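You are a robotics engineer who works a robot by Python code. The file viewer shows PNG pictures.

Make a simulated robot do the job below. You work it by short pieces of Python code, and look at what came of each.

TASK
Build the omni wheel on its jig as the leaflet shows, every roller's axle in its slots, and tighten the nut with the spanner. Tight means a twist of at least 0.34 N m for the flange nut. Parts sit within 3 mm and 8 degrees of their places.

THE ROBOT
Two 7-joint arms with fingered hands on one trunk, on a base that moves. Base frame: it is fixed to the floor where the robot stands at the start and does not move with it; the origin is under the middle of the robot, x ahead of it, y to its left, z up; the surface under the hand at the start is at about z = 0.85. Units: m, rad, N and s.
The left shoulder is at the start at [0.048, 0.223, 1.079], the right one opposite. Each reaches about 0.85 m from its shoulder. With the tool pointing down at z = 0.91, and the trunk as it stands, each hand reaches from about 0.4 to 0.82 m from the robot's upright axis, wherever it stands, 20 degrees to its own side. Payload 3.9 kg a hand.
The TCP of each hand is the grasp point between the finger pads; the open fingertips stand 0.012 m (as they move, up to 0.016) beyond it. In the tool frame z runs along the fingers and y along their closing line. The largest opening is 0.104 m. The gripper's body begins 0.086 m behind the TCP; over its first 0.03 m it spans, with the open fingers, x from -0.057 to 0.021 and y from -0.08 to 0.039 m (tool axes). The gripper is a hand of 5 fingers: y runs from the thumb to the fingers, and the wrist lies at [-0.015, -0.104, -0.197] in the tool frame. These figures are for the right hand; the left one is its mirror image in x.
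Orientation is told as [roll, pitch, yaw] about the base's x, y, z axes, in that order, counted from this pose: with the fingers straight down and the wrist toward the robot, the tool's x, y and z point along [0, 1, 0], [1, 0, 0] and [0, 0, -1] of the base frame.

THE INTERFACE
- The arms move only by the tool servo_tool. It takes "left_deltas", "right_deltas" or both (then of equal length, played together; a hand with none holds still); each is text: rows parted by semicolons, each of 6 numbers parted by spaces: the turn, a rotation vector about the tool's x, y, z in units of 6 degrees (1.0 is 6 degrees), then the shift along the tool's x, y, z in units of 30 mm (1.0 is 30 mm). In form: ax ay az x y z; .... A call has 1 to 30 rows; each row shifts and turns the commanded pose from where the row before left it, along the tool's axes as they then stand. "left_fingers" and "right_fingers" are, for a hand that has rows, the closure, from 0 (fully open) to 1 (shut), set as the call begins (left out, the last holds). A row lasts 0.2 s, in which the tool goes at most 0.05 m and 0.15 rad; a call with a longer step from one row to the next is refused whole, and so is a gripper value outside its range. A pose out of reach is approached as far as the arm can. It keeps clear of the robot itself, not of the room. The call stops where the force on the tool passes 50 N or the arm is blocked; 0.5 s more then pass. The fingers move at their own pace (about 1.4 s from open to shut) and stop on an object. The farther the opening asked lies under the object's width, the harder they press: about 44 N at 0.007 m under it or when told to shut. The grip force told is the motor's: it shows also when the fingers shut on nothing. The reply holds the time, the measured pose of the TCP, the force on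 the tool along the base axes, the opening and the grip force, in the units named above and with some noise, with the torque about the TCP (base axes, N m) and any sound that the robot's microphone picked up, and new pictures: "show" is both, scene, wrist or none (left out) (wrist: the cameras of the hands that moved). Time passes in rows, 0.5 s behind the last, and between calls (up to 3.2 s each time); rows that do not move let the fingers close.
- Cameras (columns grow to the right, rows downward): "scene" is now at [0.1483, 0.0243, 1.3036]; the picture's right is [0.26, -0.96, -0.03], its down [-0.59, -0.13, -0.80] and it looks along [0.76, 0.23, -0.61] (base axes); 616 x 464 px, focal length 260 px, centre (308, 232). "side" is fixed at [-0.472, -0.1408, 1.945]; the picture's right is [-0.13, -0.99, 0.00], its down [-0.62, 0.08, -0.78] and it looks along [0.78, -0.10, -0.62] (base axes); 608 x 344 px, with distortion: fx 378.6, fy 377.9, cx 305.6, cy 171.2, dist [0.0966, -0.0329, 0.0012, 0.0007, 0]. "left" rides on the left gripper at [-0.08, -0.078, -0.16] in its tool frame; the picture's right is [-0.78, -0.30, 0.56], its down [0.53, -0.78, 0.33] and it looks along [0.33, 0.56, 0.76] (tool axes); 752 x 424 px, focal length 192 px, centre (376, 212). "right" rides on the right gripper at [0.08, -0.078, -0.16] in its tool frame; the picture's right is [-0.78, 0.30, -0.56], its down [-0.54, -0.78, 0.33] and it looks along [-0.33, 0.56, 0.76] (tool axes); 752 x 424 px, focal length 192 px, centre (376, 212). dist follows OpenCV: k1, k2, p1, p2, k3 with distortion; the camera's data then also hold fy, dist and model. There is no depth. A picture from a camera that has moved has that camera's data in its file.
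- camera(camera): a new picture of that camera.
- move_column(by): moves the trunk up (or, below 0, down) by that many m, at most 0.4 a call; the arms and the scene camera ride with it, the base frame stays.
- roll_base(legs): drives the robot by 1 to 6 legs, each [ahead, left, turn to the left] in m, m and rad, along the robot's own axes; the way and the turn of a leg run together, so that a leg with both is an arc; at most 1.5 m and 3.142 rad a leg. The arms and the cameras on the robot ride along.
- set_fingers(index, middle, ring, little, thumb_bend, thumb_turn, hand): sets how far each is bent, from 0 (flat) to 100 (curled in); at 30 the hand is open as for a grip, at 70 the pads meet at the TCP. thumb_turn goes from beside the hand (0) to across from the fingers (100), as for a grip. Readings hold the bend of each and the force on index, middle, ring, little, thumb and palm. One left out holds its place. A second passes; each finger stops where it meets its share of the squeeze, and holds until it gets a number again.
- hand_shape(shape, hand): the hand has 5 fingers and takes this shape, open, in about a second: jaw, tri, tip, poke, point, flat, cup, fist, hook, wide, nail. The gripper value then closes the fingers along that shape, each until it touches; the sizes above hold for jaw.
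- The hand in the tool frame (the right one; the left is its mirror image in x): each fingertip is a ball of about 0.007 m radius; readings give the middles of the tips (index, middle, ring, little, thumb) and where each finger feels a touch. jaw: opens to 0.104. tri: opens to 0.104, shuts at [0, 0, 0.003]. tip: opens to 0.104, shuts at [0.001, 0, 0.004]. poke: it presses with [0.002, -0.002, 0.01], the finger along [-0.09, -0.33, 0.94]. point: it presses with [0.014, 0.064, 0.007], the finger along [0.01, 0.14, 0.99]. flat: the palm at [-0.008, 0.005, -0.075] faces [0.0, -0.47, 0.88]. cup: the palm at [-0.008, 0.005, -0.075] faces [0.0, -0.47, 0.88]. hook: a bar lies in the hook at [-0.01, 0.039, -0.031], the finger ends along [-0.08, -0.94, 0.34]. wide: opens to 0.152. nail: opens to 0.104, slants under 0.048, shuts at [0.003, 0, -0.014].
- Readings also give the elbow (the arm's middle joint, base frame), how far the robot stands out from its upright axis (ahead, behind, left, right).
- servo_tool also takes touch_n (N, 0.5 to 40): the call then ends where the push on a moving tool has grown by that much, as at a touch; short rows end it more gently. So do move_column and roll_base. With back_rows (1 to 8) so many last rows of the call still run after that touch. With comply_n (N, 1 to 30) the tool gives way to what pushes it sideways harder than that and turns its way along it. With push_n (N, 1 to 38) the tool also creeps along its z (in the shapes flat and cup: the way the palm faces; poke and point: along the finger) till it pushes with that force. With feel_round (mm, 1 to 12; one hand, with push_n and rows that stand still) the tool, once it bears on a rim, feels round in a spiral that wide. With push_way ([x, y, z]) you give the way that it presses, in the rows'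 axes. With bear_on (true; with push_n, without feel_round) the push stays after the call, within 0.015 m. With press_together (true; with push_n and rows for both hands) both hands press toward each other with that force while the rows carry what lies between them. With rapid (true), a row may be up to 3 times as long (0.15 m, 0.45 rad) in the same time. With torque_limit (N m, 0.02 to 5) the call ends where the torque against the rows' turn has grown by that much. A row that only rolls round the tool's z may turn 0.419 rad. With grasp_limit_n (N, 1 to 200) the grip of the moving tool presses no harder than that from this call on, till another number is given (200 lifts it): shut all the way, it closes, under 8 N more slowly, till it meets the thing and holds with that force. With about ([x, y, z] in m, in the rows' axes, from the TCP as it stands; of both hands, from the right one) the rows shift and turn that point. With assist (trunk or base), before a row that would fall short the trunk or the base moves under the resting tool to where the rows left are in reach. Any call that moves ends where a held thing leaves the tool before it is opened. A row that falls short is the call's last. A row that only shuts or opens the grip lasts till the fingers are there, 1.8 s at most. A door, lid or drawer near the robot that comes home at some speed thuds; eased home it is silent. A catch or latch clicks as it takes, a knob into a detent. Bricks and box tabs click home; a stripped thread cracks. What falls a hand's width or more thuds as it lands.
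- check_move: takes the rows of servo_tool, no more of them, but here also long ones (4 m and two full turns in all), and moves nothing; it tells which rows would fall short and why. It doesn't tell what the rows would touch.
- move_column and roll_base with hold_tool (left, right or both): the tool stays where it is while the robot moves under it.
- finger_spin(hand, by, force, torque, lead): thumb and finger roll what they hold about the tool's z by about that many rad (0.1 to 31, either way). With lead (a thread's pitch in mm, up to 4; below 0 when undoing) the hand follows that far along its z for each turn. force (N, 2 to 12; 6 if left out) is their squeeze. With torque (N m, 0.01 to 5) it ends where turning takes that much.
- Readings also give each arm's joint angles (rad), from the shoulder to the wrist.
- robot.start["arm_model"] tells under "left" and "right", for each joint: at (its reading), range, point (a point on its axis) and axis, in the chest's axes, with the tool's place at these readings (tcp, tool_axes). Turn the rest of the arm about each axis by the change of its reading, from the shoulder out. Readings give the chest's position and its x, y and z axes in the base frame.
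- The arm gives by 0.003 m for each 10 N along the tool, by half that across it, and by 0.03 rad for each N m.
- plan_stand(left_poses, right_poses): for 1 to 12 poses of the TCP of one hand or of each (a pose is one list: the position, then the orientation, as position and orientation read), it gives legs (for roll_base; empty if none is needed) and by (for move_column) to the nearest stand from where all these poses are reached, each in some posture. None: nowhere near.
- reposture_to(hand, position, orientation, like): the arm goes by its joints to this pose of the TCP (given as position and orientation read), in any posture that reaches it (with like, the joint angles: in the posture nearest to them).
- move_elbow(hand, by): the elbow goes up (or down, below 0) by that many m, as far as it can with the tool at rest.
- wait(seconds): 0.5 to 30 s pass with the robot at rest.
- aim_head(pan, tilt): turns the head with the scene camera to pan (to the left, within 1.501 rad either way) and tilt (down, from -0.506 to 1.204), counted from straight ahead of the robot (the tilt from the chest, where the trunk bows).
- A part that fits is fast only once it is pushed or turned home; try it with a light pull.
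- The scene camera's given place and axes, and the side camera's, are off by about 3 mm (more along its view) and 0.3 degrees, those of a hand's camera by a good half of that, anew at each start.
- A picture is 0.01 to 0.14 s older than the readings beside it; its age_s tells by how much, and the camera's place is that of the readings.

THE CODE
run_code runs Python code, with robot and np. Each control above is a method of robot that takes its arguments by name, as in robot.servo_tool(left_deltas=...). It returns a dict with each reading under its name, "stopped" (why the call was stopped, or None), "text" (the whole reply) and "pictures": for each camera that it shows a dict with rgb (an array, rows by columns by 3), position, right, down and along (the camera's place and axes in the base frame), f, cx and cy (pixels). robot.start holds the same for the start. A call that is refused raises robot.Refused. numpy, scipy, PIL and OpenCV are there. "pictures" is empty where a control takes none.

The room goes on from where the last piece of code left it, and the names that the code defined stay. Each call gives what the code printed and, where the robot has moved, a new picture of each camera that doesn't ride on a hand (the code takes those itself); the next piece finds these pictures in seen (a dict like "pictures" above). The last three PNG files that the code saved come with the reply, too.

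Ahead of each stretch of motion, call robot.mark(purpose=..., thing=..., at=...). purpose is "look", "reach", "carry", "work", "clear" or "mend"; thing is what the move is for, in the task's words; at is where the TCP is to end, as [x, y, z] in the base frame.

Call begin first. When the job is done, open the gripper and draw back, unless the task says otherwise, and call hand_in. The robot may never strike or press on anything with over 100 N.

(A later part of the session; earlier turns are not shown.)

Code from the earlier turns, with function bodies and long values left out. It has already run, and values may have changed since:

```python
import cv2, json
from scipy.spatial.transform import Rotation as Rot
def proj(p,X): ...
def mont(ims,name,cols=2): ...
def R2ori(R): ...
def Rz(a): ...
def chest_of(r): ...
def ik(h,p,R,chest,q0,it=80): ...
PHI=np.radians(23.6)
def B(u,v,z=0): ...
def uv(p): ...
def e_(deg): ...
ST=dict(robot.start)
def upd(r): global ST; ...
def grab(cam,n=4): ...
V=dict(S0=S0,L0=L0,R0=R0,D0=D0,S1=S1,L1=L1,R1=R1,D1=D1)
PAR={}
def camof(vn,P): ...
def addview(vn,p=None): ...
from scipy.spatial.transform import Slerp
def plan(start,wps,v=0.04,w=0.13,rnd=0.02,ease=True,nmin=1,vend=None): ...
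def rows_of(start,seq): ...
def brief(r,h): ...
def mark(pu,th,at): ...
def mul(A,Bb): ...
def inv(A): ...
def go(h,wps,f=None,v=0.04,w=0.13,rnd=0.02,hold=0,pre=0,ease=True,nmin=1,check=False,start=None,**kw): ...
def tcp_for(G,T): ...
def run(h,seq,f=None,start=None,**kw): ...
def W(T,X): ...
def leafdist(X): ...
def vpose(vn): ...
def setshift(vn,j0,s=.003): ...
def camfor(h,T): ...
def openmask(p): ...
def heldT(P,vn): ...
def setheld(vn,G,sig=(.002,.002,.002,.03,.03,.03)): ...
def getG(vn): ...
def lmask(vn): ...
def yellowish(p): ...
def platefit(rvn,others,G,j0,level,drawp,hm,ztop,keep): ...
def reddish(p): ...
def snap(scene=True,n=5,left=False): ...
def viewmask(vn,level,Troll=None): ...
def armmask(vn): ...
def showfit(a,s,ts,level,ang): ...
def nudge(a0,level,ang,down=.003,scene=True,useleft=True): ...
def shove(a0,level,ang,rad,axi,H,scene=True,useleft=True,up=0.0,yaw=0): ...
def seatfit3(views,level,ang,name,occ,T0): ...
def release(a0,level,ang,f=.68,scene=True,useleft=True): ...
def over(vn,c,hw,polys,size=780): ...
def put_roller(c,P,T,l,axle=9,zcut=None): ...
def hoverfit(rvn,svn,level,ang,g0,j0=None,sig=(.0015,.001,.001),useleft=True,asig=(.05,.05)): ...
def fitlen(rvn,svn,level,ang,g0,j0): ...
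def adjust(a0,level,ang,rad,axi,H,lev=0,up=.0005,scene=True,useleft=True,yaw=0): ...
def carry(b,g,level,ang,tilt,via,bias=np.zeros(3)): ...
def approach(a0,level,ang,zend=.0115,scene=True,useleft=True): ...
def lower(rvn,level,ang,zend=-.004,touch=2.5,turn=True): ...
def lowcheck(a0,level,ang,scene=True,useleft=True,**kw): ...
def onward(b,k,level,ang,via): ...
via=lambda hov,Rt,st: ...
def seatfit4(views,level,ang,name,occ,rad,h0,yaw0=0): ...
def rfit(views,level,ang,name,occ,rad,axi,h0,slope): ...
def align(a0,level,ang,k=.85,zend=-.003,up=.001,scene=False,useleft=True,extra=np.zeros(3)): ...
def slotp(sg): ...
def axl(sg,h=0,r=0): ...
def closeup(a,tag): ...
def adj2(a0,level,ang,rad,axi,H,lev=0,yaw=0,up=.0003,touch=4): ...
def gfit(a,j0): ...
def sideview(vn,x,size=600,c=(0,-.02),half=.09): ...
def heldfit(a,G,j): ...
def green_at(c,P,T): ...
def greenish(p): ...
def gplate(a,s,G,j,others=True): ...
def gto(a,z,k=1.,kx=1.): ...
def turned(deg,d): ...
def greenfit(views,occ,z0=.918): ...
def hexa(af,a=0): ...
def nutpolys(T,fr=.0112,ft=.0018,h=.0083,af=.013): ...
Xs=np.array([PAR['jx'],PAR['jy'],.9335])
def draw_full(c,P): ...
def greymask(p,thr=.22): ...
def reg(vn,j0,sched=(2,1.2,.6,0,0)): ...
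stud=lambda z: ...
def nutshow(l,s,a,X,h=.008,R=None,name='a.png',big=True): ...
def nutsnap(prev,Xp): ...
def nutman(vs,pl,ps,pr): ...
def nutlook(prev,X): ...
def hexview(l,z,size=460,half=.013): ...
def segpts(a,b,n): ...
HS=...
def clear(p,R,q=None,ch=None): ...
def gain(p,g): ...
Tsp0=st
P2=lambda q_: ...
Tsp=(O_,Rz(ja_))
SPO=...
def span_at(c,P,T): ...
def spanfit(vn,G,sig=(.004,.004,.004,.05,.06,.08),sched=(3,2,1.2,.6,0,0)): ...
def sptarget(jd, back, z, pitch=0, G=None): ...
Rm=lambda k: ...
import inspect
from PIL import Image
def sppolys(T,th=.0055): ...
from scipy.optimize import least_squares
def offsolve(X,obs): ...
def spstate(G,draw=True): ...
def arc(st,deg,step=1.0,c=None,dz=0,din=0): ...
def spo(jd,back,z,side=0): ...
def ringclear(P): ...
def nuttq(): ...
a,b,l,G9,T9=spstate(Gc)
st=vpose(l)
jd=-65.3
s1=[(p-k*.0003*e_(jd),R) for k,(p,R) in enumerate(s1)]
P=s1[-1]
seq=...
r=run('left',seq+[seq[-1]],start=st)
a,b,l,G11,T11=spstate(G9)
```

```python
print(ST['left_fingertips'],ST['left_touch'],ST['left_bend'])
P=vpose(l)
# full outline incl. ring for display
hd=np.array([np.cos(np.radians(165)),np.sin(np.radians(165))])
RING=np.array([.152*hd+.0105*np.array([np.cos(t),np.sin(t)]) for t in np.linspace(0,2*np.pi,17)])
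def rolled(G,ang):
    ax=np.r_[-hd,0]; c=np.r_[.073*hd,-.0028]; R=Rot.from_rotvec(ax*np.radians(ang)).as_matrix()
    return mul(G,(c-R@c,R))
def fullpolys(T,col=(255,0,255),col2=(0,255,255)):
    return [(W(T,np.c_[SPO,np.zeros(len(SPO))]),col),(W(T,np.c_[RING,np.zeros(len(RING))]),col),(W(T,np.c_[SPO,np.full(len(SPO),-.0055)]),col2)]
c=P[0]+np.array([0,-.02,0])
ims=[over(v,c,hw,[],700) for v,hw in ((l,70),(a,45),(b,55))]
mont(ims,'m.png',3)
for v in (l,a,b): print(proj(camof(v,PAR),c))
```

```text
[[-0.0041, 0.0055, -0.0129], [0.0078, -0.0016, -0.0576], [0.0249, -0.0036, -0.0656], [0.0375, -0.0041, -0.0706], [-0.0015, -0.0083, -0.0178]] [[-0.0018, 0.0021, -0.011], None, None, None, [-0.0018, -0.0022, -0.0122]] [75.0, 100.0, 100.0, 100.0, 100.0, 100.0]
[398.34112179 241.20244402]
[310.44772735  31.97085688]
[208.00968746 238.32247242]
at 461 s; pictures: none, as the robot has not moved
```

View /workdir/runs/start0/m.png

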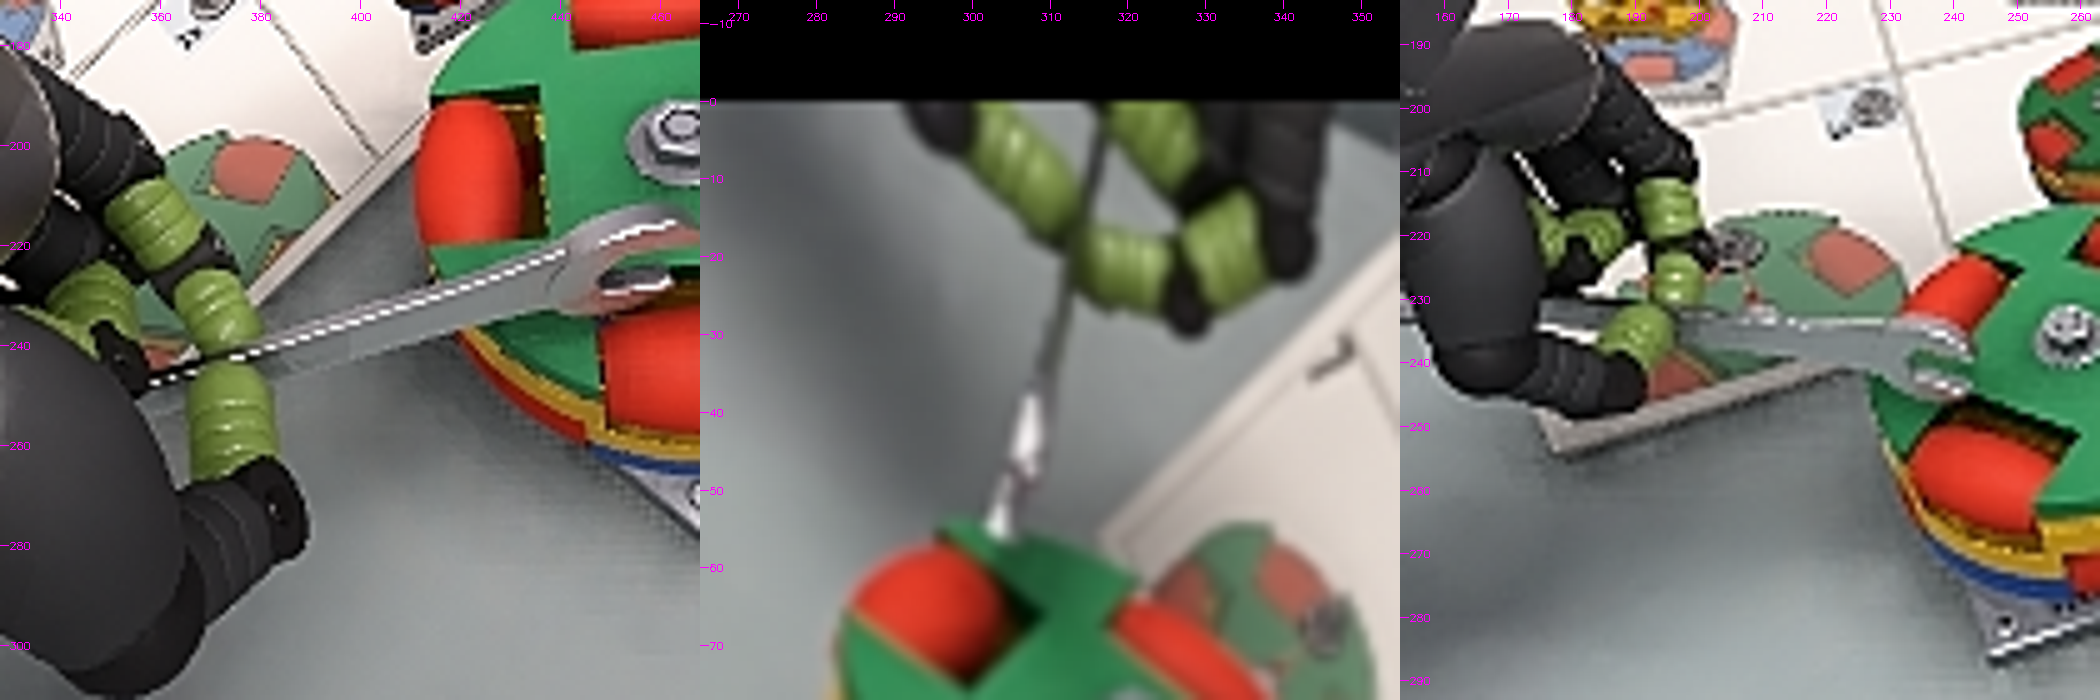

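```python
def tri3(obs,X0):
    s=least_squares(lambda X:np.concatenate([proj(camof(v,PAR),X)-np.array(o) for v,o in obs]),X0); return s.x,s.fun
U,ru=tri3([(l,(468.5,217.5)),(a,(307.2,47.4)),(b,(242.9,238.8))],P[0]); Lw,rl=tri3([(l,(462.5,227.0)),(a,(303.6,55.8)),(b,(242.6,244))],P[0])
Hh,rh=tri3([(l,(375,242.5)),(a,(313.8,15.3)),(b,(196.2,231.7))],P[0])
print(U,ru.round(1),Lw,rl.round(1),Hh,rh.round(1),np.linalg.norm(U-Lw),np.linalg.norm(U-Hh),np.linalg.norm(Lw-Hh))
print('in tool',[(P[1].T@(x-P[0])).round(4) for x in (U,Lw,Hh)])
res={}
for sg in (+1,-1):
    # sg=+1: the -y jaw is the upper one
    M=np.array([[.0103,-sg*.008,-.0028],[.0103,sg*.008,-.0028],np.r_[.073*hd+sg*.006*np.array([-hd[1],hd[0]]),-.0028]]); D=np.array([U,Lw,Hh])
    R_,_=Rot.align_vectors(D-D.mean(0),M-M.mean(0)); T=(D.mean(0)-R_.apply(M.mean(0)),R_.as_matrix()); res[sg]=T
    print(sg,((W(T,M)-D)*1e3).round(1),T[1].round(2))
c=U+np.array([0,.025,0])
ims=[over(v,c,hw,fullpolys(res[sg]),700) for sg in (1,-1) for v,hw in ((l,55),(a,36),(b,36))]
mont(ims,'m.png',3)
```

```text
[0.6217802  0.16330841 0.95708253] [-0.3 -0.6 -1.3  0.3 -0.2 -0.1] [0.62201533 0.1675061  0.94106965] [ 0.1 -0.5 -0.1  0.1 -0.6  0.6] [0.6310698  0.24700829 0.9629653 ] [ 0.6 -0.5 -0.1  0.3 -1.5  0.1] 0.016555609879137147 0.08441903410257179 0.08295781853500031
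in tool [array([-0.0842, -0.0103,  0.0145]), array([-0.0756, -0.0103,  0.0286]), array([-0.0058,  0.001 , -0.0148])]
1 [[-0.1 -0.5 -0.4]
 [ 0.   0.4  0.5]
 [ 0.   0.1 -0.1]] [[-0.11  0.02  0.99]
 [-0.94  0.32 -0.11]
 [-0.32 -0.95 -0.01]]
-1 [[ 0.3  3.2 -0.3]
 [-0.3 -2.9 -0.2]
 [-0.  -0.3  0.6]] [[-0.11  0.03 -0.99]
 [-0.99  0.12  0.11]
 [ 0.12  0.99  0.01]]
at 461 s; pictures: none, as the robot has not moved
```

View /workdir/runs/start0/m.png

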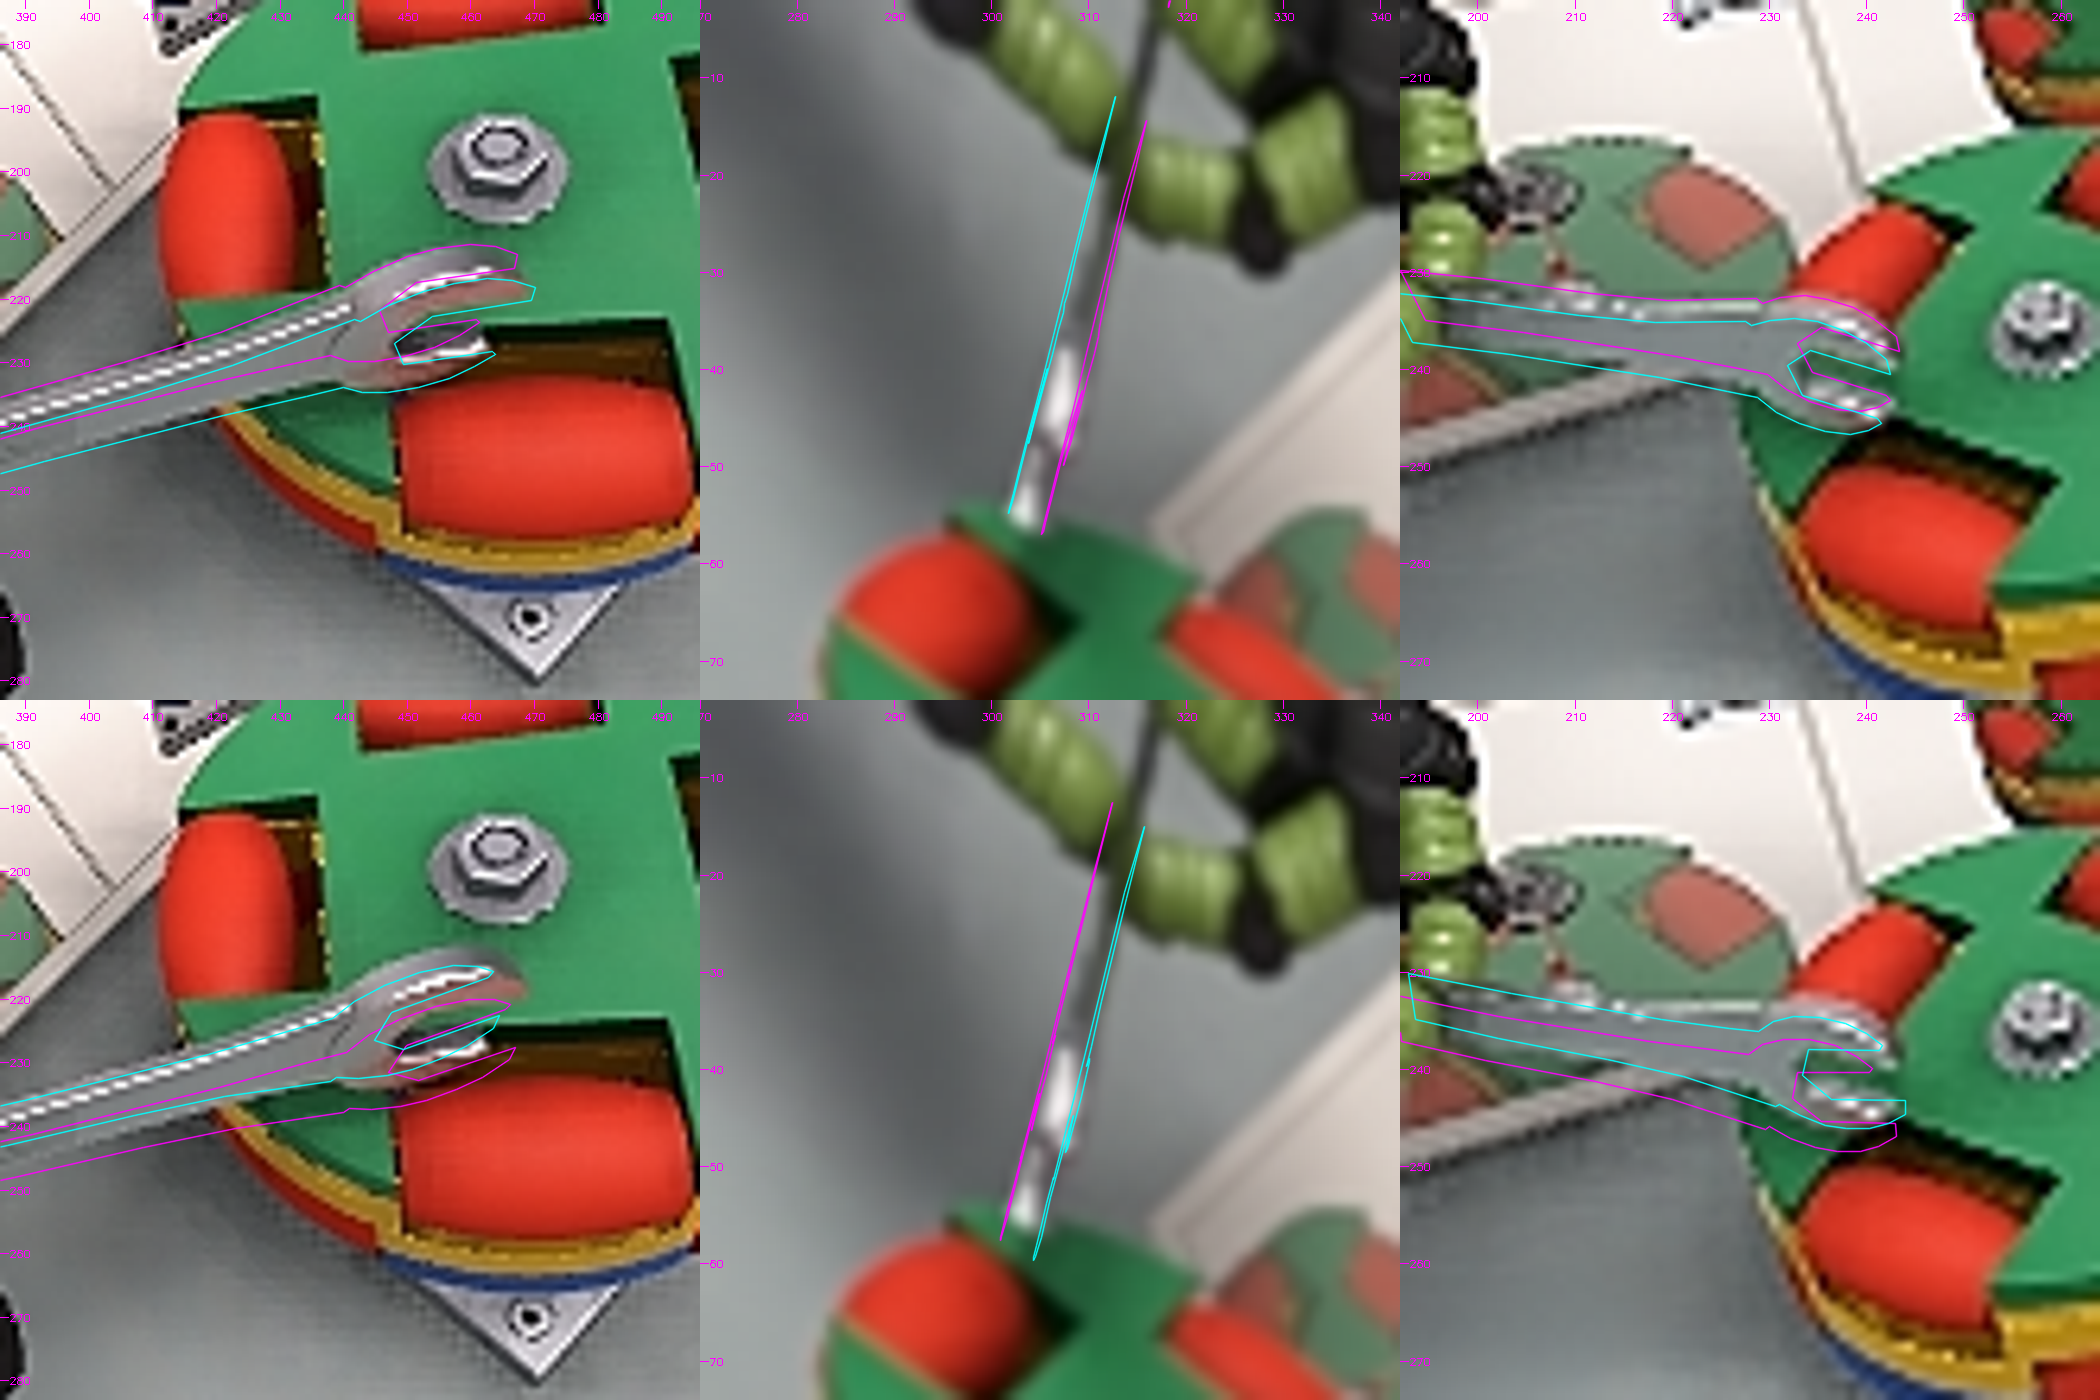

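```python
Ge=mul(inv(vpose(l)),res[1]); print(Ge[0].round(4),Ge[1].round(2))
for c_,r_ in HS: print(np.round(c_,3),r_,end=' | ')
print(); 
print(Tsp,Tsp0)
print(uv(Tsp[0]),uv(np.array([.867,.489,0])))
```

```text
[-0.0719 -0.0061  0.0159] [[-0.81  0.57 -0.11]
 [-0.14  0.01  0.99]
 [ 0.57  0.82  0.07]]
[ 0.015 -0.104 -0.197] 0.052 | [ 0.015 -0.09  -0.175] 0.038 | [ 0.015 -0.072 -0.15 ] 0.038 | [ 0.015 -0.055 -0.125] 0.038 | [ 0.   -0.04 -0.11] 0.025 | [ 0.    -0.012 -0.092] 0.025 | [ 0.     0.015 -0.075] 0.025 | [ 0.035 -0.04  -0.11 ] 0.025 | [ 0.035 -0.012 -0.092] 0.025 | [ 0.035  0.015 -0.075] 0.025 | [-0.085 -0.083 -0.168] 0.024 | [-0.02 -0.08 -0.16] 0.012 | [-0.05  -0.08  -0.165] 0.012 | [-0.08 -0.08 -0.17] 0.012 | [ 0.   -0.04 -0.07] 0.022 | [ 0.    -0.04  -0.025] 0.011 | [-0.003  0.046 -0.042] 0.011 | [ 0.012  0.035 -0.038] 0.011 | 
(array([0.935337  , 0.35294253, 0.8535    ]), array([[ 0.6707289,  0.7417026,  0.       ],
       [-0.7417026,  0.6707289, -0.       ],
       [-0.       ,  0.       ,  1.       ]])) (array([0.90154643, 0.41799465, 0.84377348]), array([[-0.31382326,  0.94253809,  0.11461638],
       [ 0.88430794,  0.33409722, -0.3261572 ],
       [-0.3457086 , -0.00099954, -0.93834139]]))
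[ 0.9984 -0.051 ] [0.9903 0.101 ]
at 461 s; pictures: none, as the robot has not moved
```

```python
ZT=.848
ch=chest_of(ST); q=np.array(ST['left_joint angles'])
nh=np.array([-hd[1],hd[0]])*-1   # toward +y side
nh=nh*np.sign(nh[1])
A_=np.r_[.015*nh,-.0055]; B_=np.r_[.152*hd+.0105*nh,-.0065]
COM=np.r_[.073*hd,-.0028]; C0s=W(Tsp,COM[None])[0]
def laypose(tau,psi,du,dv,dz=0):
    Rf=Rz(np.radians(psi))@Tsp[1]; c=C0s+du*e_(PHI)+dv*e_(PHI+90); Tf=(c-Rf@COM,Rf)
    a_,b_=W(Tf,np.array([A_,B_])); ax=(b_-a_)*[1,1,0]; ax/=np.linalg.norm(ax)
    Rr=Rot.from_rotvec(ax*np.radians(90-tau)).as_matrix()
    if (Rr@(c-a_))[2]<0: Rr=Rr.T
    T=(a_+Rr@(Tf[0]-a_)+np.array([0,0,dz]),Rr@Tf[1]); return tcp_for(Ge,T),T
for tau in (18,24,30,36):
  for psi in (0,-8,-14):
    for dv in (0.0,.015,.025):
        P_,T_=laypose(tau,psi,0,dv); qq,e,mg=ik('left',P_[0],P_[1],ch,q,150); cl,i=clear(P_[0],P_[1],qq,ch)
        Xh=np.array([P_[0]+P_[1]@c_ for c_,r_ in HS]); low=min(x[2]-r_-ZT for x,(c_,r_) in zip(Xh,HS))
        print(tau,psi,dv,'uv',uv(P_[0]).round(3),'z %.3f'%P_[0][2],'ori',np.degrees(R2ori(P_[1])).round(0),'e %.4f mg %.2f'%(e,mg),'clear',np.round(cl,3),i,'low %.3f'%low)
```

```text
18 0 0.0 uv [1.008 0.023] z 0.852 ori [-24. -19.  37.] e 0.0000 mg 1.18 clear [-0.01  0.02 -0.  ] 0 low 0.001
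18 0 0.015 uv [1.014 0.037] z 0.852 ori [-24. -19.  37.] e 0.0000 mg 1.18 clear [0.005 0.014 0.015] 0 low 0.001
18 0 0.025 uv [1.018 0.046] z 0.852 ori [-24. -19.  37.] e 0.0000 mg 1.16 clear [0.015 0.01  0.024] 0 low 0.001
18 -8 0.0 uv [1.008 0.021] z 0.852 ori [-24. -19.  29.] e 0.0000 mg 1.16 clear [0.01  0.017 0.023] 10 low 0.001
18 -8 0.015 uv [1.014 0.035] z 0.852 ori [-24. -19.  29.] e 0.0000 mg 1.13 clear [0.016 0.011 0.038] 10 low 0.001
18 -8 0.025 uv [1.018 0.044] z 0.852 ori [-24. -19.  29.] e 0.0000 mg 1.11 clear [0.019 0.007 0.048] 10 low 0.001
18 -14 0.0 uv [1.008 0.02 ] z 0.852 ori [-24. -19.  23.] e 0.0000 mg 1.11 clear [0.009 0.016 0.04 ] 10 low 0.001
18 -14 0.015 uv [1.014 0.033] z 0.852 ori [-24. -19.  23.] e 0.0000 mg 1.08 clear [0.015 0.01  0.055] 10 low 0.001
18 -14 0.025 uv [1.018 0.043] z 0.852 ori [-24. -19.  23.] e 0.0000 mg 1.06 clear [0.018 0.006 0.065] 10 low 0.001
24 0 0.0 uv [1.007 0.023] z 0.852 ori [-25. -25.  37.] e 0.0000 mg 1.18 clear [-0.012  0.026 -0.002] 0 low -0.004
24 0 0.015 uv [1.013 0.037] z 0.852 ori [-25. -25.  37.] e 0.0000 mg 1.20 clear [0.003 0.02  0.013] 0 low -0.004
24 0 0.025 uv [1.017 0.046] z 0.852 ori [-25. -25.  37.] e 0.0000 mg 1.21 clear [0.013 0.016 0.023] 0 low -0.004
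24 -8 0.0 uv [1.008 0.021] z 0.852 ori [-25. -25.  29.] e 0.0000 mg 1.22 clear [0.004 0.023 0.023] 10 low -0.004
24 -8 0.015 uv [1.013 0.035] z 0.852 ori [-25. -25.  29.] e 0.0000 mg 1.19 clear [0.01  0.017 0.038] 10 low -0.004
24 -8 0.025 uv [1.017 0.044] z 0.852 ori [-25. -25.  29.] e 0.0000 mg 1.17 clear [0.013 0.013 0.048] 10 low -0.004
24 -14 0.0 uv [1.007 0.02 ] z 0.852 ori [-25. -25.  23.] e 0.0000 mg 1.17 clear [0.003 0.022 0.041] 10 low -0.004
24 -14 0.015 uv [1.013 0.033] z 0.852 ori [-25. -25.  23.] e 0.0000 mg 1.14 clear [0.009 0.016 0.056] 10 low -0.004
24 -14 0.025 uv [1.017 0.043] z 0.852 ori [-25. -25.  23.] e 0.0000 mg 1.12 clear [0.012 0.012 0.066] 10 low -0.004
30 0 0.0 uv [1.007 0.023] z 0.852 ori [-26. -31.  38.] e 0.0000 mg 1.16 clear [-0.012  0.032 -0.002] 0 low -0.009
30 0 0.015 uv [1.013 0.037] z 0.852 ori [-26. -31.  38.] e 0.0000 mg 1.18 clear [0.002 0.026 0.012] 0 low -0.009
30 0 0.025 uv [1.017 0.046] z 0.852 ori [-26. -31.  38.] e 0.0000 mg 1.19 clear [0.012 0.022 0.022] 0 low -0.009
30 -8 0.0 uv [1.007 0.021] z 0.852 ori [-26. -31.  30.] e 0.0000 mg 1.22 clear [0.    0.03  0.024] 10 low -0.009
30 -8 0.015 uv [1.013 0.035] z 0.852 ori [-26. -31.  30.] e 0.0000 mg 1.23 clear [0.006 0.024 0.039] 10 low -0.009
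30 -8 0.025 uv [1.017 0.044] z 0.852 ori [-26. -31.  30.] e 0.0000 mg 1.21 clear [0.009 0.02  0.048] 10 low -0.009
30 -14 0.0 uv [1.007 0.02 ] z 0.852 ori [-26. -31.  24.] e 0.0000 mg 1.21 clear [-0.     0.028  0.043] 10 low -0.009
30 -14 0.015 uv [1.013 0.034] z 0.852 ori [-26. -31.  24.] e 0.0000 mg 1.18 clear [0.005 0.022 0.058] 10 low -0.009
30 -14 0.025 uv [1.017 0.043] z 0.852 ori [-26. -31.  24.] e 0.0000 mg 1.16 clear [0.009 0.018 0.068] 10 low -0.009
36 0 0.0 uv [1.007 0.023] z 0.852 ori [-28. -37.  38.] e 0.0000 mg 1.12 clear [-0.012  0.039 -0.002] 0 low -0.014
36 0 0.015 uv [1.013 0.037] z 0.852 ori [-28. -37.  38.] e 0.0000 mg 1.14 clear [0.003 0.033 0.012] 0 low -0.014
36 0 0.025 uv [1.016 0.046] z 0.852 ori [-28. -37.  38.] e 0.0000 mg 1.15 clear [0.011 0.029 0.022] 10 low -0.014
36 -8 0.0 uv [1.007 0.021] z 0.852 ori [-28. -37.  30.] e 0.0000 mg 1.18 clear [-0.001  0.036  0.025] 10 low -0.014
36 -8 0.015 uv [1.013 0.035] z 0.852 ori [-28. -37.  30.] e 0.0000 mg 1.19 clear [0.004 0.03  0.04 ] 10 low -0.014
36 -8 0.025 uv [1.016 0.044] z 0.852 ori [-28. -37.  30.] e 0.0000 mg 1.21 clear [0.008 0.026 0.05 ] 10 low -0.014
36 -14 0.0 uv [1.006 0.02 ] z 0.852 ori [-28. -37.  24.] e 0.0000 mg 1.22 clear [-0.002  0.034  0.046] 10 low -0.014
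36 -14 0.015 uv [1.012 0.034] z 0.852 ori [-28. -37.  24.] e 0.0000 mg 1.20 clear [0.004 0.028 0.06 ] 10 low -0.014
36 -14 0.025 uv [1.016 0.043] z 0.852 ori [-28. -37.  24.] e 0.0000 mg 1.18 clear [0.007 0.024 0.07 ] 10 low -0.014
at 461 s; pictures: none, as the robot has not moved
```

```python
P=vpose(l)
for nm,obs in (('thumb IP',[(l,(377,271)),(a,(295.5,1)),(b,(185.5,244.5))]),('index DIP',[(l,(367,223)),(a,(326.5,22)),(b,(197,222.5))]),('index PIP',[(l,(353,204)),(a,(339,16)),(b,(194,208))])):
    X,rs=tri3(obs,P[0]); print(nm,(P[1].T@(X-P[0])).round(4),rs.round(1))
def laypose2(tau,psi,du,dv,lean,dz=0):
    (p,R),T=laypose(tau,psi,du,dv,dz); pin=p+R@np.array([-.0018,0,-.0116]); n=T[1][:,2]
    best=None
    for s_ in (1,-1):
        Q=Rot.from_rotvec(n*np.radians(lean)*s_).as_matrix(); cand=(pin+Q@(p-pin),Q@R)
        vv=uv(cand[0]+cand[1]@np.array([0,0,-.2]))[1]
        if best is None or vv>best[0]: best=(vv,cand)
    return best[1]
for tau in (22,26):
  for lean in (0,6,10):
    for psi,du,dv in ((-4,-.005,.015),(-8,-.005,.015),(-8,-.005,.022)):
        P_=laypose2(tau,psi,du,dv,lean); qq,e,mg=ik('left',P_[0],P_[1],ch,q,150); cl,i=clear(P_[0],P_[1],qq,ch)
        Xh=np.array([P_[0]+P_[1]@c_ for c_,r_ in HS]); lows=[x[2]-r_-ZT for x,(c_,r_) in zip(Xh,HS)]
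        print(tau,lean,psi,du,dv,'uv',uv(P_[0]).round(3),'z %.3f'%P_[0][2],'ori',np.degrees(R2ori(P_[1])).round(0),'mg %.2f'%mg,'clear',np.round(cl,3),i,'low',np.sort(lows)[:3].round(3),np.argsort(lows)[:3])
```

```text
thumb IP [-0.0003 -0.0263 -0.0187] [ 0.5  1.3  1.5  0.2  0.1 -1.3]
index DIP [-0.0044  0.0228 -0.0164] [-0.   0.1 -0.1  0.   0.1 -0.3]
index PIP [-0.0053  0.0393 -0.0334] [-0.5 -0.5 -0.3 -0.1  0.5  1. ]
22 0 -4 -0.005 0.015 uv [1.009 0.038] z 0.852 ori [-25. -23.  33.] mg 1.23 clear [0.009 0.021 0.026] 10 low [-0.002  0.024  0.033] [15 14 17]
22 0 -8 -0.005 0.015 uv [1.009 0.037] z 0.852 ori [-25. -23.  29.] mg 1.20 clear [0.007 0.02  0.038] 10 low [-0.002  0.024  0.033] [15 14 17]
22 0 -8 -0.005 0.022 uv [1.012 0.043] z 0.852 ori [-25. -23.  29.] mg 1.19 clear [0.01  0.017 0.045] 10 low [-0.002  0.024  0.033] [15 14 17]
22 6 -4 -0.005 0.015 uv [1.009 0.037] z 0.852 ori [-31. -22.  33.] mg 1.21 clear [0.007 0.021 0.044] 10 low [-0.002  0.022  0.027] [15 14  9]
22 6 -8 -0.005 0.015 uv [1.009 0.036] z 0.852 ori [-31. -22.  29.] mg 1.18 clear [0.007 0.019 0.056] 10 low [-0.002  0.022  0.027] [15 14  9]
22 6 -8 -0.005 0.022 uv [1.012 0.042] z 0.852 ori [-31. -22.  29.] mg 1.16 clear [0.01  0.016 0.063] 10 low [-0.002  0.022  0.027] [15 14  9]
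22 10 -4 -0.005 0.015 uv [1.009 0.036] z 0.852 ori [-35. -22.  33.] mg 1.19 clear [0.007 0.02  0.056] 10 low [-0.003  0.021  0.023] [15 14  9]
22 10 -8 -0.005 0.015 uv [1.009 0.035] z 0.852 ori [-35. -22.  29.] mg 1.15 clear [0.008 0.018 0.068] 10 low [-0.003  0.021  0.023] [15 14  9]
22 10 -8 -0.005 0.022 uv [1.011 0.041] z 0.852 ori [-35. -22.  29.] mg 1.13 clear [0.012 0.016 0.075] 10 low [-0.003  0.021  0.023] [15 14  9]
26 0 -4 -0.005 0.015 uv [1.009 0.038] z 0.852 ori [-26. -27.  33.] mg 1.22 clear [0.005 0.025 0.026] 10 low [-0.006  0.02   0.032] [15 14  9]
26 0 -8 -0.005 0.015 uv [1.009 0.037] z 0.852 ori [-26. -27.  29.] mg 1.23 clear [0.004 0.024 0.039] 10 low [-0.006  0.02   0.032] [15 14  9]
26 0 -8 -0.005 0.022 uv [1.011 0.043] z 0.852 ori [-26. -27.  29.] mg 1.22 clear [0.007 0.021 0.046] 10 low [-0.006  0.02   0.032] [15 14  9]
26 6 -4 -0.005 0.015 uv [1.008 0.037] z 0.852 ori [-32. -26.  33.] mg 1.24 clear [0.004 0.025 0.044] 10 low [-0.006  0.018  0.026] [15 14  9]
26 6 -8 -0.005 0.015 uv [1.008 0.036] z 0.852 ori [-32. -26.  29.] mg 1.20 clear [0.004 0.023 0.057] 10 low [-0.006  0.018  0.026] [15 14  9]
26 6 -8 -0.005 0.022 uv [1.011 0.042] z 0.852 ori [-32. -26.  29.] mg 1.19 clear [0.006 0.02  0.064] 10 low [-0.006  0.018  0.026] [15 14  9]
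26 10 -4 -0.005 0.015 uv [1.008 0.036] z 0.852 ori [-36. -26.  33.] mg 1.22 clear [0.004 0.024 0.056] 10 low [-0.006  0.016  0.022] [15 14  9]
26 10 -8 -0.005 0.015 uv [1.008 0.035] z 0.852 ori [-36. -26.  29.] mg 1.18 clear [0.005 0.022 0.068] 10 low [-0.006  0.016  0.022] [15 14  9]
26 10 -8 -0.005 0.022 uv [1.011 0.041] z 0.852 ori [-36. -26.  29.] mg 1.16 clear [0.009 0.02  0.075] 10 low [-0.006  0.016  0.022] [15 14  9]
at 461 s; pictures: none, as the robot has not moved
```

```python
HS0=list(HS)
HSc=[h for i,h in enumerate(HS0) if i not in (15,16)]+[(np.array([0,-.0263,-.0187]),.0095),(np.array([-.005,.039,-.0334]),.011),(np.array([-.004,.023,-.0164]),.009)]
HS[:]=HSc
TAU,PSI,DU,DV,LEAN=23,-6,.002,.027,4
Pd=laypose2(TAU,PSI,DU,DV,LEAN); print(uv(Pd[0]),Pd[0],np.degrees(R2ori(Pd[1])))
st=vpose(l); sl=Slerp([0,1],Rot.from_matrix([st[1],Pd[1]])); Ri=lambda s:sl([s]).as_matrix()[0]
ev=e_(PHI+90); eu=e_(PHI); ez=np.array([0,0,1.])
wp=[(B(.672,.02,.965),Ri(.03)),(B(.69,.10,.965),Ri(.15)),(B(.80,.185,.95),Ri(.45)),(B(.95,.18,.90),Ri(.85)),(Pd[0]+.07*ev+.026*ez,Pd[1]),(Pd[0]+.012*ev+.012*ez,Pd[1])]
seq=plan(st,wp,.023,.1,.025,True,1); print(len(seq))
SPX=np.vstack([np.c_[SPO,np.zeros(len(SPO))],np.c_[RING,np.zeros(len(RING))]]); qq=q.copy()
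for P_ in seq:
    qq,e,mg=ik('left',P_[0],P_[1],ch,qq,40); cl,i=clear(P_[0],P_[1],qq,ch); X=W(mul(P_,Ge),SPX)
    low=min((P_[0]+P_[1]@c_)[2]-r_-ZT for c_,r_ in HS)
    print(uv(P_[0]).round(3),'z %.3f'%P_[0][2],'mg %.2f'%mg,np.round(cl,3),i,'sp leaf %.3f low %.3f hand low %.3f'%(leafdist(X).min(),X[:,2].min()-ZT,low))
print(robot.check_move(left_deltas=rows_of(st,seq))['text'])
print('final',clear(Pd[0],Pd[1],qq,ch),min((Pd[0]+Pd[1]@c_)[2]-r_-ZT for c_,r_ in HS))
```

```text
[1.0199 0.0448] [0.91668836 0.44934633 0.85185124] [-29.14230463 -23.63954343  31.27656211]
46
[0.634 0.233] z 0.948 mg 0.25 [0.081 0.332 0.221] 15 sp leaf 0.073 low 0.091 hand low 0.108
[0.638 0.211] z 0.950 mg 0.26 [0.087 0.337 0.225] 15 sp leaf 0.078 low 0.092 hand low 0.110
[0.642 0.188] z 0.952 mg 0.27 [0.093 0.342 0.228] 15 sp leaf 0.084 low 0.094 hand low 0.111
[0.646 0.166] z 0.953 mg 0.29 [0.098 0.348 0.228] 15 sp leaf 0.090 low 0.096 hand low 0.113
[0.65  0.144] z 0.955 mg 0.32 [0.104 0.353 0.227] 15 sp leaf 0.096 low 0.098 hand low 0.115
[0.654 0.122] z 0.957 mg 0.35 [0.11  0.358 0.224] 15 sp leaf 0.102 low 0.099 hand low 0.116
[0.658 0.1  ] z 0.959 mg 0.38 [0.116 0.363 0.22 ] 15 sp leaf 0.108 low 0.101 hand low 0.118
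[0.662 0.078] z 0.960 mg 0.42 [0.122 0.369 0.216] 15 sp leaf 0.114 low 0.103 hand low 0.120
[0.666 0.056] z 0.962 mg 0.47 [0.128 0.374 0.212] 15 sp leaf 0.120 low 0.105 hand low 0.122
[0.67  0.035] z 0.964 mg 0.51 [0.133 0.378 0.208] 15 sp leaf 0.125 low 0.107 hand low 0.123
[0.674 0.032] z 0.965 mg 0.53 [0.132 0.376 0.208] 15 sp leaf 0.124 low 0.108 hand low 0.124
[0.679 0.05 ] z 0.965 mg 0.51 [0.122 0.366 0.209] 15 sp leaf 0.114 low 0.108 hand low 0.124
[0.684 0.072] z 0.965 mg 0.48 [0.111 0.354 0.21 ] 15 sp leaf 0.103 low 0.108 hand low 0.123
[0.69  0.093] z 0.965 mg 0.46 [0.098 0.342 0.21 ] 15 sp leaf 0.091 low 0.108 hand low 0.123
[0.703 0.11 ] z 0.963 mg 0.48 [0.082 0.325 0.205] 15 sp leaf 0.075 low 0.107 hand low 0.121
[0.721 0.124] z 0.961 mg 0.51 [0.063 0.306 0.195] 15 sp leaf 0.057 low 0.105 hand low 0.118
[0.739 0.138] z 0.958 mg 0.55 [0.043 0.286 0.185] 15 sp leaf 0.038 low 0.103 hand low 0.115
[0.756 0.151] z 0.956 mg 0.59 [0.024 0.265 0.172] 15 sp leaf 0.019 low 0.101 hand low 0.112
[0.774 0.165] z 0.954 mg 0.63 [0.005 0.245 0.16 ] 15 sp leaf 0.000 low 0.099 hand low 0.109
[0.792 0.178] z 0.951 mg 0.68 [-0.009  0.224  0.143] 17 sp leaf 0.005 low 0.097 hand low 0.105
[0.812 0.184] z 0.946 mg 0.74 [-0.021  0.204  0.126] 9 sp leaf 0.000 low 0.093 hand low 0.100
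[0.833 0.184] z 0.939 mg 0.81 [-0.024  0.186  0.109] 6 sp leaf 0.001 low 0.087 hand low 0.092
[0.854 0.183] z 0.932 mg 0.87 [-0.023  0.167  0.092] 8 sp leaf 0.022 low 0.080 hand low 0.084
[0.876 0.182] z 0.925 mg 0.90 [-0.02   0.149  0.074] 14 sp leaf 0.043 low 0.074 hand low 0.076
[0.897 0.182] z 0.918 mg 0.93 [-0.021  0.131  0.057] 4 sp leaf 0.064 low 0.068 hand low 0.068
[0.918 0.181] z 0.911 mg 0.87 [-0.038  0.112  0.039] 3 sp leaf 0.085 low 0.060 hand low 0.061
[0.938 0.182] z 0.904 mg 0.81 [-0.027  0.095  0.022] 2 sp leaf 0.106 low 0.052 hand low 0.053
[0.948 0.193] z 0.900 mg 0.80 [-0.036  0.082  0.01 ] 2 sp leaf 0.120 low 0.048 hand low 0.048
[0.947 0.214] z 0.898 mg 0.84 [-0.029  0.075  0.002] 2 sp leaf 0.128 low 0.046 hand low 0.046
[0.945 0.236] z 0.896 mg 0.88 [-0.026  0.068 -0.005] 1 sp leaf 0.135 low 0.044 hand low 0.045
[0.943 0.259] z 0.895 mg 0.92 [-0.033  0.062 -0.012] 1 sp leaf 0.143 low 0.042 hand low 0.043
[0.941 0.281] z 0.893 mg 0.96 [-0.036  0.055 -0.019] 1 sp leaf 0.150 low 0.041 hand low 0.042
[0.939 0.303] z 0.892 mg 0.99 [-0.036  0.048 -0.026] 0 sp leaf 0.158 low 0.039 hand low 0.040
[0.937 0.326] z 0.890 mg 1.03 [-0.043  0.041 -0.033] 0 sp leaf 0.165 low 0.037 hand low 0.038
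[0.935 0.348] z 0.889 mg 1.06 [-0.05   0.035 -0.039] 0 sp leaf 0.173 low 0.036 hand low 0.037
[0.933 0.37 ] z 0.887 mg 1.09 [-0.029  0.028 -0.019] 0 sp leaf 0.180 low 0.034 hand low 0.035
[0.931 0.393] z 0.886 mg 1.12 [-0.009  0.021  0.003] 10 sp leaf 0.188 low 0.032 hand low 0.033
[0.929 0.415] z 0.884 mg 1.15 [-0.002  0.015  0.025] 10 sp leaf 0.195 low 0.031 hand low 0.032
[0.927 0.438] z 0.883 mg 1.14 [0.005 0.008 0.046] 10 sp leaf 0.203 low 0.029 hand low 0.030
[0.925 0.46 ] z 0.881 mg 1.10 [0.013 0.001 0.068] 10 sp leaf 0.210 low 0.027 hand low 0.029
[0.923 0.482] z 0.880 mg 1.06 [ 0.027 -0.006  0.09 ] 10 sp leaf 0.217 low 0.026 hand low 0.027
[0.921 0.501] z 0.878 mg 1.02 [ 0.042 -0.011  0.108] 10 sp leaf 0.224 low 0.024 hand low 0.025
[0.92  0.497] z 0.874 mg 1.03 [ 0.039 -0.009  0.105] 10 sp leaf 0.224 low 0.020 hand low 0.021
[0.92  0.477] z 0.869 mg 1.09 [ 0.025 -0.001  0.086] 10 sp leaf 0.218 low 0.015 hand low 0.016
[0.92  0.461] z 0.865 mg 1.12 [0.017 0.006 0.071] 10 sp leaf 0.215 low 0.011 hand low 0.012
[0.92  0.455] z 0.864 mg 1.13 [0.015 0.008 0.065] 10 sp leaf 0.213 low 0.009 hand low 0.011
Traceback (most recent call last):
  File "code178", line 15, in <module>
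    print(robot.check_move(left_deltas=rows_of(st,seq))['text'])
          ~~~~~~~~~~~~~~~~^^^^^^^^^^^^^^^^^^^^^^^^^^^^^
Refused: the rows must be a list of 1 to 30 entries
at 461 s; pictures: none, as the robot has not moved
```

```python
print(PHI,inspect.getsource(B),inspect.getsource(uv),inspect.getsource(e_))
eu=e_(23.6); ev=e_(113.6)
print(uv(Xs),B(.66,-.129,.9335),uv(Tsp[0]))
def laypose(tau,psi,du,dv,dz=0):
    Rf=Rz(np.radians(psi))@Tsp[1]; c=C0s+du*eu+dv*ev; Tf=(c-Rf@COM,Rf)
    a_,b_=W(Tf,np.array([A_,B_])); ax=(b_-a_)*[1,1,0]; ax/=np.linalg.norm(ax)
    Rr=Rot.from_rotvec(ax*np.radians(90-tau)).as_matrix()
    if (Rr@(c-a_))[2]<0: Rr=Rr.T
    T=(a_+Rr@(Tf[0]-a_)+np.array([0,0,dz]),Rr@Tf[1]); return tcp_for(Ge,T),T
for tau in (23,):
  for lean in (0,4,8):
    for psi,du,dv in ((-4,.004,.02),(-6,.004,.027),(-6,.008,.022),(-6,.008,.027)):
        P_=laypose2(tau,psi,du,dv,lean); qq,e,mg=ik('left',P_[0],P_[1],ch,q,150); cl,i=clear(P_[0],P_[1],qq,ch)
        Xh=np.array([P_[0]+P_[1]@c_ for c_,r_ in HS]); lows=[x[2]-r_-ZT for x,(c_,r_) in zip(Xh,HS)]
        print(tau,lean,psi,du,dv,'uv',uv(P_[0]).round(3),'z %.3f'%P_[0][2],'ori',np.degrees(R2ori(P_[1])).round(0),'mg %.2f'%mg,'clear',np.round(cl,3),i,'low',np.sort(lows)[:3].round(3),np.argsort(lows)[:3])
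```

```text
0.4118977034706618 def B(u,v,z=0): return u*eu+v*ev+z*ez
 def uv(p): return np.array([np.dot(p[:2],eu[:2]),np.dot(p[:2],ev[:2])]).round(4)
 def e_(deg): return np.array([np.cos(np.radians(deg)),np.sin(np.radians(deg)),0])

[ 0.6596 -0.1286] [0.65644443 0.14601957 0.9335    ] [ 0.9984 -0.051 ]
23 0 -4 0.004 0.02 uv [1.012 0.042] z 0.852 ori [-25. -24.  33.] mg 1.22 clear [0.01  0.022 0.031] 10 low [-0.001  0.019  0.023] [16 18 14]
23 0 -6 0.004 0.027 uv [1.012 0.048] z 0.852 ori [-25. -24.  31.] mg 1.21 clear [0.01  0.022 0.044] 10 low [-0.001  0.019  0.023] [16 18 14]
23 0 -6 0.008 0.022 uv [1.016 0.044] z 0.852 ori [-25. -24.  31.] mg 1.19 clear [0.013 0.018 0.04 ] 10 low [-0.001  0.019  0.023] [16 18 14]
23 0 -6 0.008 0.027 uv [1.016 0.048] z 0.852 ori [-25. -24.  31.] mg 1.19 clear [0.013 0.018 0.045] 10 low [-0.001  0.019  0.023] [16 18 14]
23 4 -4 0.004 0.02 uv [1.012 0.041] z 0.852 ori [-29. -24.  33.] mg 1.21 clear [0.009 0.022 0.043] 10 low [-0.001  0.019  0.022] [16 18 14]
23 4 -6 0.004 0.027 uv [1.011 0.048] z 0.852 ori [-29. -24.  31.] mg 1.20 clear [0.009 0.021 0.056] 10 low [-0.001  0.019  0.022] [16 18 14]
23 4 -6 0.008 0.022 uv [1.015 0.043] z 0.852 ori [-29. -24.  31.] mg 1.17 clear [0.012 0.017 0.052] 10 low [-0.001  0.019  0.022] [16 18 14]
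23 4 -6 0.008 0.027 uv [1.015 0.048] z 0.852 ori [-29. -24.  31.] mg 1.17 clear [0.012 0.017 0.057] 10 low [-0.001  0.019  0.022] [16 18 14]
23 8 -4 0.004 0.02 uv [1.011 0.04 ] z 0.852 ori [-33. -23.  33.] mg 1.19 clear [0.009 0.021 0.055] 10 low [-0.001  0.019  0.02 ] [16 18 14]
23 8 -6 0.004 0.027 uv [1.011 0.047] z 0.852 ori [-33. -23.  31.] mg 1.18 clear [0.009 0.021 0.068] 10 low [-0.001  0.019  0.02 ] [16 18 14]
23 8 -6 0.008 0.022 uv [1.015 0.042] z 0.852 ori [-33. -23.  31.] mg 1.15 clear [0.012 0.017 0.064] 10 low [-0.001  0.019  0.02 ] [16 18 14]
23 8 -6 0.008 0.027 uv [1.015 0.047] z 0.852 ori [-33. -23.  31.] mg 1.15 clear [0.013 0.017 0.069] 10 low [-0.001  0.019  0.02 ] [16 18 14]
at 461 s; pictures: none, as the robot has not moved
```

```python
Pd=laypose2(22,-6,.008,.016,0); Pm=laypose2(14,-6,.004,.03,0,.010); Pn=laypose2(8,-6,-.003,.09,0,.022)
st=vpose(l); sl=Slerp([0,1],Rot.from_matrix([st[1],Pn[1]])); Ri=lambda s:sl([s]).as_matrix()[0]
wp=[(B(.672,.02,.965),Ri(.03)),(B(.69,.10,.965),Ri(.15)),(B(.80,.185,.95),Ri(.45)),(B(.94,.18,.90),Ri(.85)),Pn,Pm]
seq=plan(st,wp,.023,.1,.025,True,1); print(len(seq))
def pathcheck(seq,G=Ge):
    qq=np.array(ST['left_joint angles'])
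    for P_ in seq:
        qq,e,mg=ik('left',P_[0],P_[1],ch,qq,40); cl,i=clear(P_[0],P_[1],qq,ch); X=W(mul(P_,G),SPX)
        low=min((P_[0]+P_[1]@c_)[2]-r_-ZT for c_,r_ in HS)
        print(uv(P_[0]).round(3),'z %.3f'%P_[0][2],'mg %.2f'%mg,np.round(cl,3),i,'sp leaf %.3f low %.3f hand low %.3f'%(leafdist(X).min(),X[:,2].min()-ZT,low))
pathcheck(seq+[Pd])
print(robot.check_move(left_deltas=rows_of(st,seq))['text'])
```

```text
27
[ 0.676 -0.014] z 0.951 mg 0.24 [0.081 0.331 0.225] 15 sp leaf 0.075 low 0.094 hand low 0.111
[0.674 0.007] z 0.959 mg 0.22 [0.086 0.333 0.236] 15 sp leaf 0.088 low 0.102 hand low 0.119
[0.674 0.028] z 0.964 mg 0.21 [0.087 0.333 0.245] 15 sp leaf 0.100 low 0.107 hand low 0.124
[0.679 0.05 ] z 0.965 mg 0.22 [0.086 0.33  0.251] 15 sp leaf 0.111 low 0.108 hand low 0.124
[0.684 0.072] z 0.965 mg 0.23 [0.086 0.326 0.258] 17 sp leaf 0.113 low 0.108 hand low 0.124
[0.69  0.094] z 0.965 mg 0.25 [0.088 0.321 0.265] 17 sp leaf 0.115 low 0.108 hand low 0.124
[0.704 0.11 ] z 0.963 mg 0.29 [0.088 0.309 0.265] 17 sp leaf 0.109 low 0.107 hand low 0.122
[0.721 0.124] z 0.961 mg 0.35 [0.088 0.293 0.261] 17 sp leaf 0.093 low 0.104 hand low 0.119
[0.739 0.138] z 0.958 mg 0.41 [0.092 0.277 0.258] 17 sp leaf 0.080 low 0.102 hand low 0.117
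[0.757 0.152] z 0.956 mg 0.47 [0.101 0.26  0.256] 17 sp leaf 0.070 low 0.100 hand low 0.114
[0.775 0.166] z 0.953 mg 0.54 [0.113 0.243 0.255] 17 sp leaf 0.064 low 0.098 hand low 0.111
[0.793 0.178] z 0.951 mg 0.60 [0.127 0.225 0.255] 17 sp leaf 0.064 low 0.095 hand low 0.108
[0.813 0.184] z 0.945 mg 0.67 [0.135 0.205 0.247] 18 sp leaf 0.062 low 0.091 hand low 0.103
[0.834 0.184] z 0.938 mg 0.73 [0.141 0.184 0.235] 18 sp leaf 0.062 low 0.084 hand low 0.095
[0.855 0.183] z 0.930 mg 0.80 [0.145 0.163 0.223] 16 sp leaf 0.070 low 0.076 hand low 0.087
[0.877 0.182] z 0.923 mg 0.87 [0.134 0.142 0.211] 10 sp leaf 0.084 low 0.069 hand low 0.079
[0.898 0.182] z 0.915 mg 0.94 [0.12  0.121 0.201] 10 sp leaf 0.102 low 0.062 hand low 0.071
[0.92  0.181] z 0.907 mg 1.02 [0.107 0.101 0.191] 10 sp leaf 0.122 low 0.055 hand low 0.063
[0.939 0.176] z 0.900 mg 1.10 [0.094 0.081 0.18 ] 10 sp leaf 0.141 low 0.048 hand low 0.056
[0.956 0.163] z 0.894 mg 1.16 [0.077 0.065 0.162] 10 sp leaf 0.154 low 0.042 hand low 0.049
[0.971 0.148] z 0.887 mg 1.16 [0.058 0.05  0.143] 10 sp leaf 0.167 low 0.036 hand low 0.043
[0.986 0.132] z 0.881 mg 1.16 [0.044 0.036 0.125] 10 sp leaf 0.182 low 0.030 hand low 0.037
[1.    0.116] z 0.875 mg 1.12 [0.033 0.022 0.108] 10 sp leaf 0.196 low 0.025 hand low 0.030
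[1.007 0.096] z 0.870 mg 1.11 [0.023 0.016 0.088] 10 sp leaf 0.204 low 0.020 hand low 0.025
[1.01  0.074] z 0.866 mg 1.12 [0.015 0.015 0.067] 10 sp leaf 0.207 low 0.016 hand low 0.019
[1.011 0.058] z 0.863 mg 1.13 [0.015 0.014 0.052] 10 sp leaf 0.209 low 0.013 hand low 0.015
[1.012 0.052] z 0.861 mg 1.13 [0.016 0.014 0.046] 10 sp leaf 0.210 low 0.011 hand low 0.014
[1.016 0.038] z 0.852 mg 1.18 [0.014 0.017 0.034] 10 sp leaf 0.215 low 0.002 hand low -0.001
every row is in reach
left fingertips at the last pose, as now bent (base frame): [[0.911, 0.455, 0.876], [0.881, 0.471, 0.909], [0.87, 0.486, 0.908], [0.862, 0.497, 0.908], [0.896, 0.451, 0.876]]
at 461 s; pictures: scene, side
```

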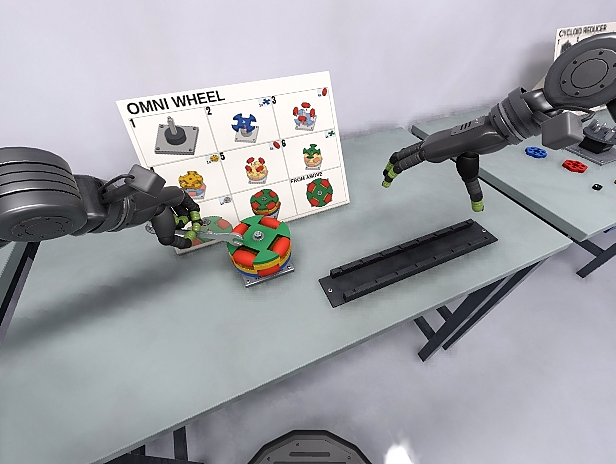

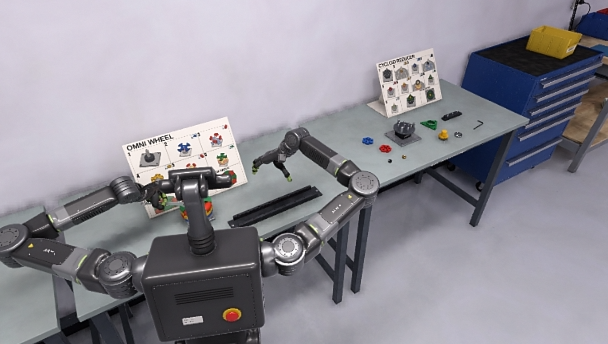

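```python
mark('carry','spanner',Pd[0])
r=go('left',wp[:-1],start=st,v=.022,w=.1,rnd=.025,hold=1)
addview('Lr1',grab('left',3)); addview('Sr1',grab('scene',5))
setshift('Lr1',np.array([.0012,.0005,-.0005])); setshift('Sr1',np.array([.0005,-.0007,0]))
P=vpose('Lr1'); print(uv(P[0]),P[0],((P[0]-Pn[0])*1e3).round(1))
T=mul(P,Ge)
full=np.asarray(V['Lr1']['rgb'],np.uint8); im=np.array(Image.fromarray(full).resize((1504,848),Image.BICUBIC))
for X,col in fullpolys(T)+fullpolys(Tsp,(255,255,0),(255,255,0))[:2]: cv2.polylines(im,[(proj(camof('Lr1',PAR),X)*2).astype(np.int32)],True,col,1,cv2.LINE_AA)
Image.fromarray(im).save('l.png')
```

```text
t 467.2 stop None | p [0.8822 0.5041 0.8727] uv [1.0102 0.1088] ori [-23.   -9.5  30.5] | F [-0.5, 0.9, -1.5] T [0.0, -0.01, -0.02] w 0.0012 g 10.2 ff [7.5, 0.1, 0.1, 0.0, 7.5, 0.0]
   > left_touch: [[-0.0036, -0.0001, -0.0127], -, -, -, [-0.0031, -0.0039, -0.0125]]
   > left joints allow a turn about the tool's z of: [0.175, -1.396]
   cam [0.8798 0.5023 0.8739] err mm [ 3.  -2.5  0.6] deg [-0.05 -0.06 -0.17] | read err [ 4.5  0.1 -0.4] cam-read [-2.4 -1.8  1.2] q [1.649, 0.983, -1.642, 1.126, 1.251, -0.6, 0.956]
[1.0086 0.108 ] [0.88096689 0.50275625 0.87339034] [ 4.2 -2.   0.1]
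at 467 s; pictures: scene, side, l.png
```

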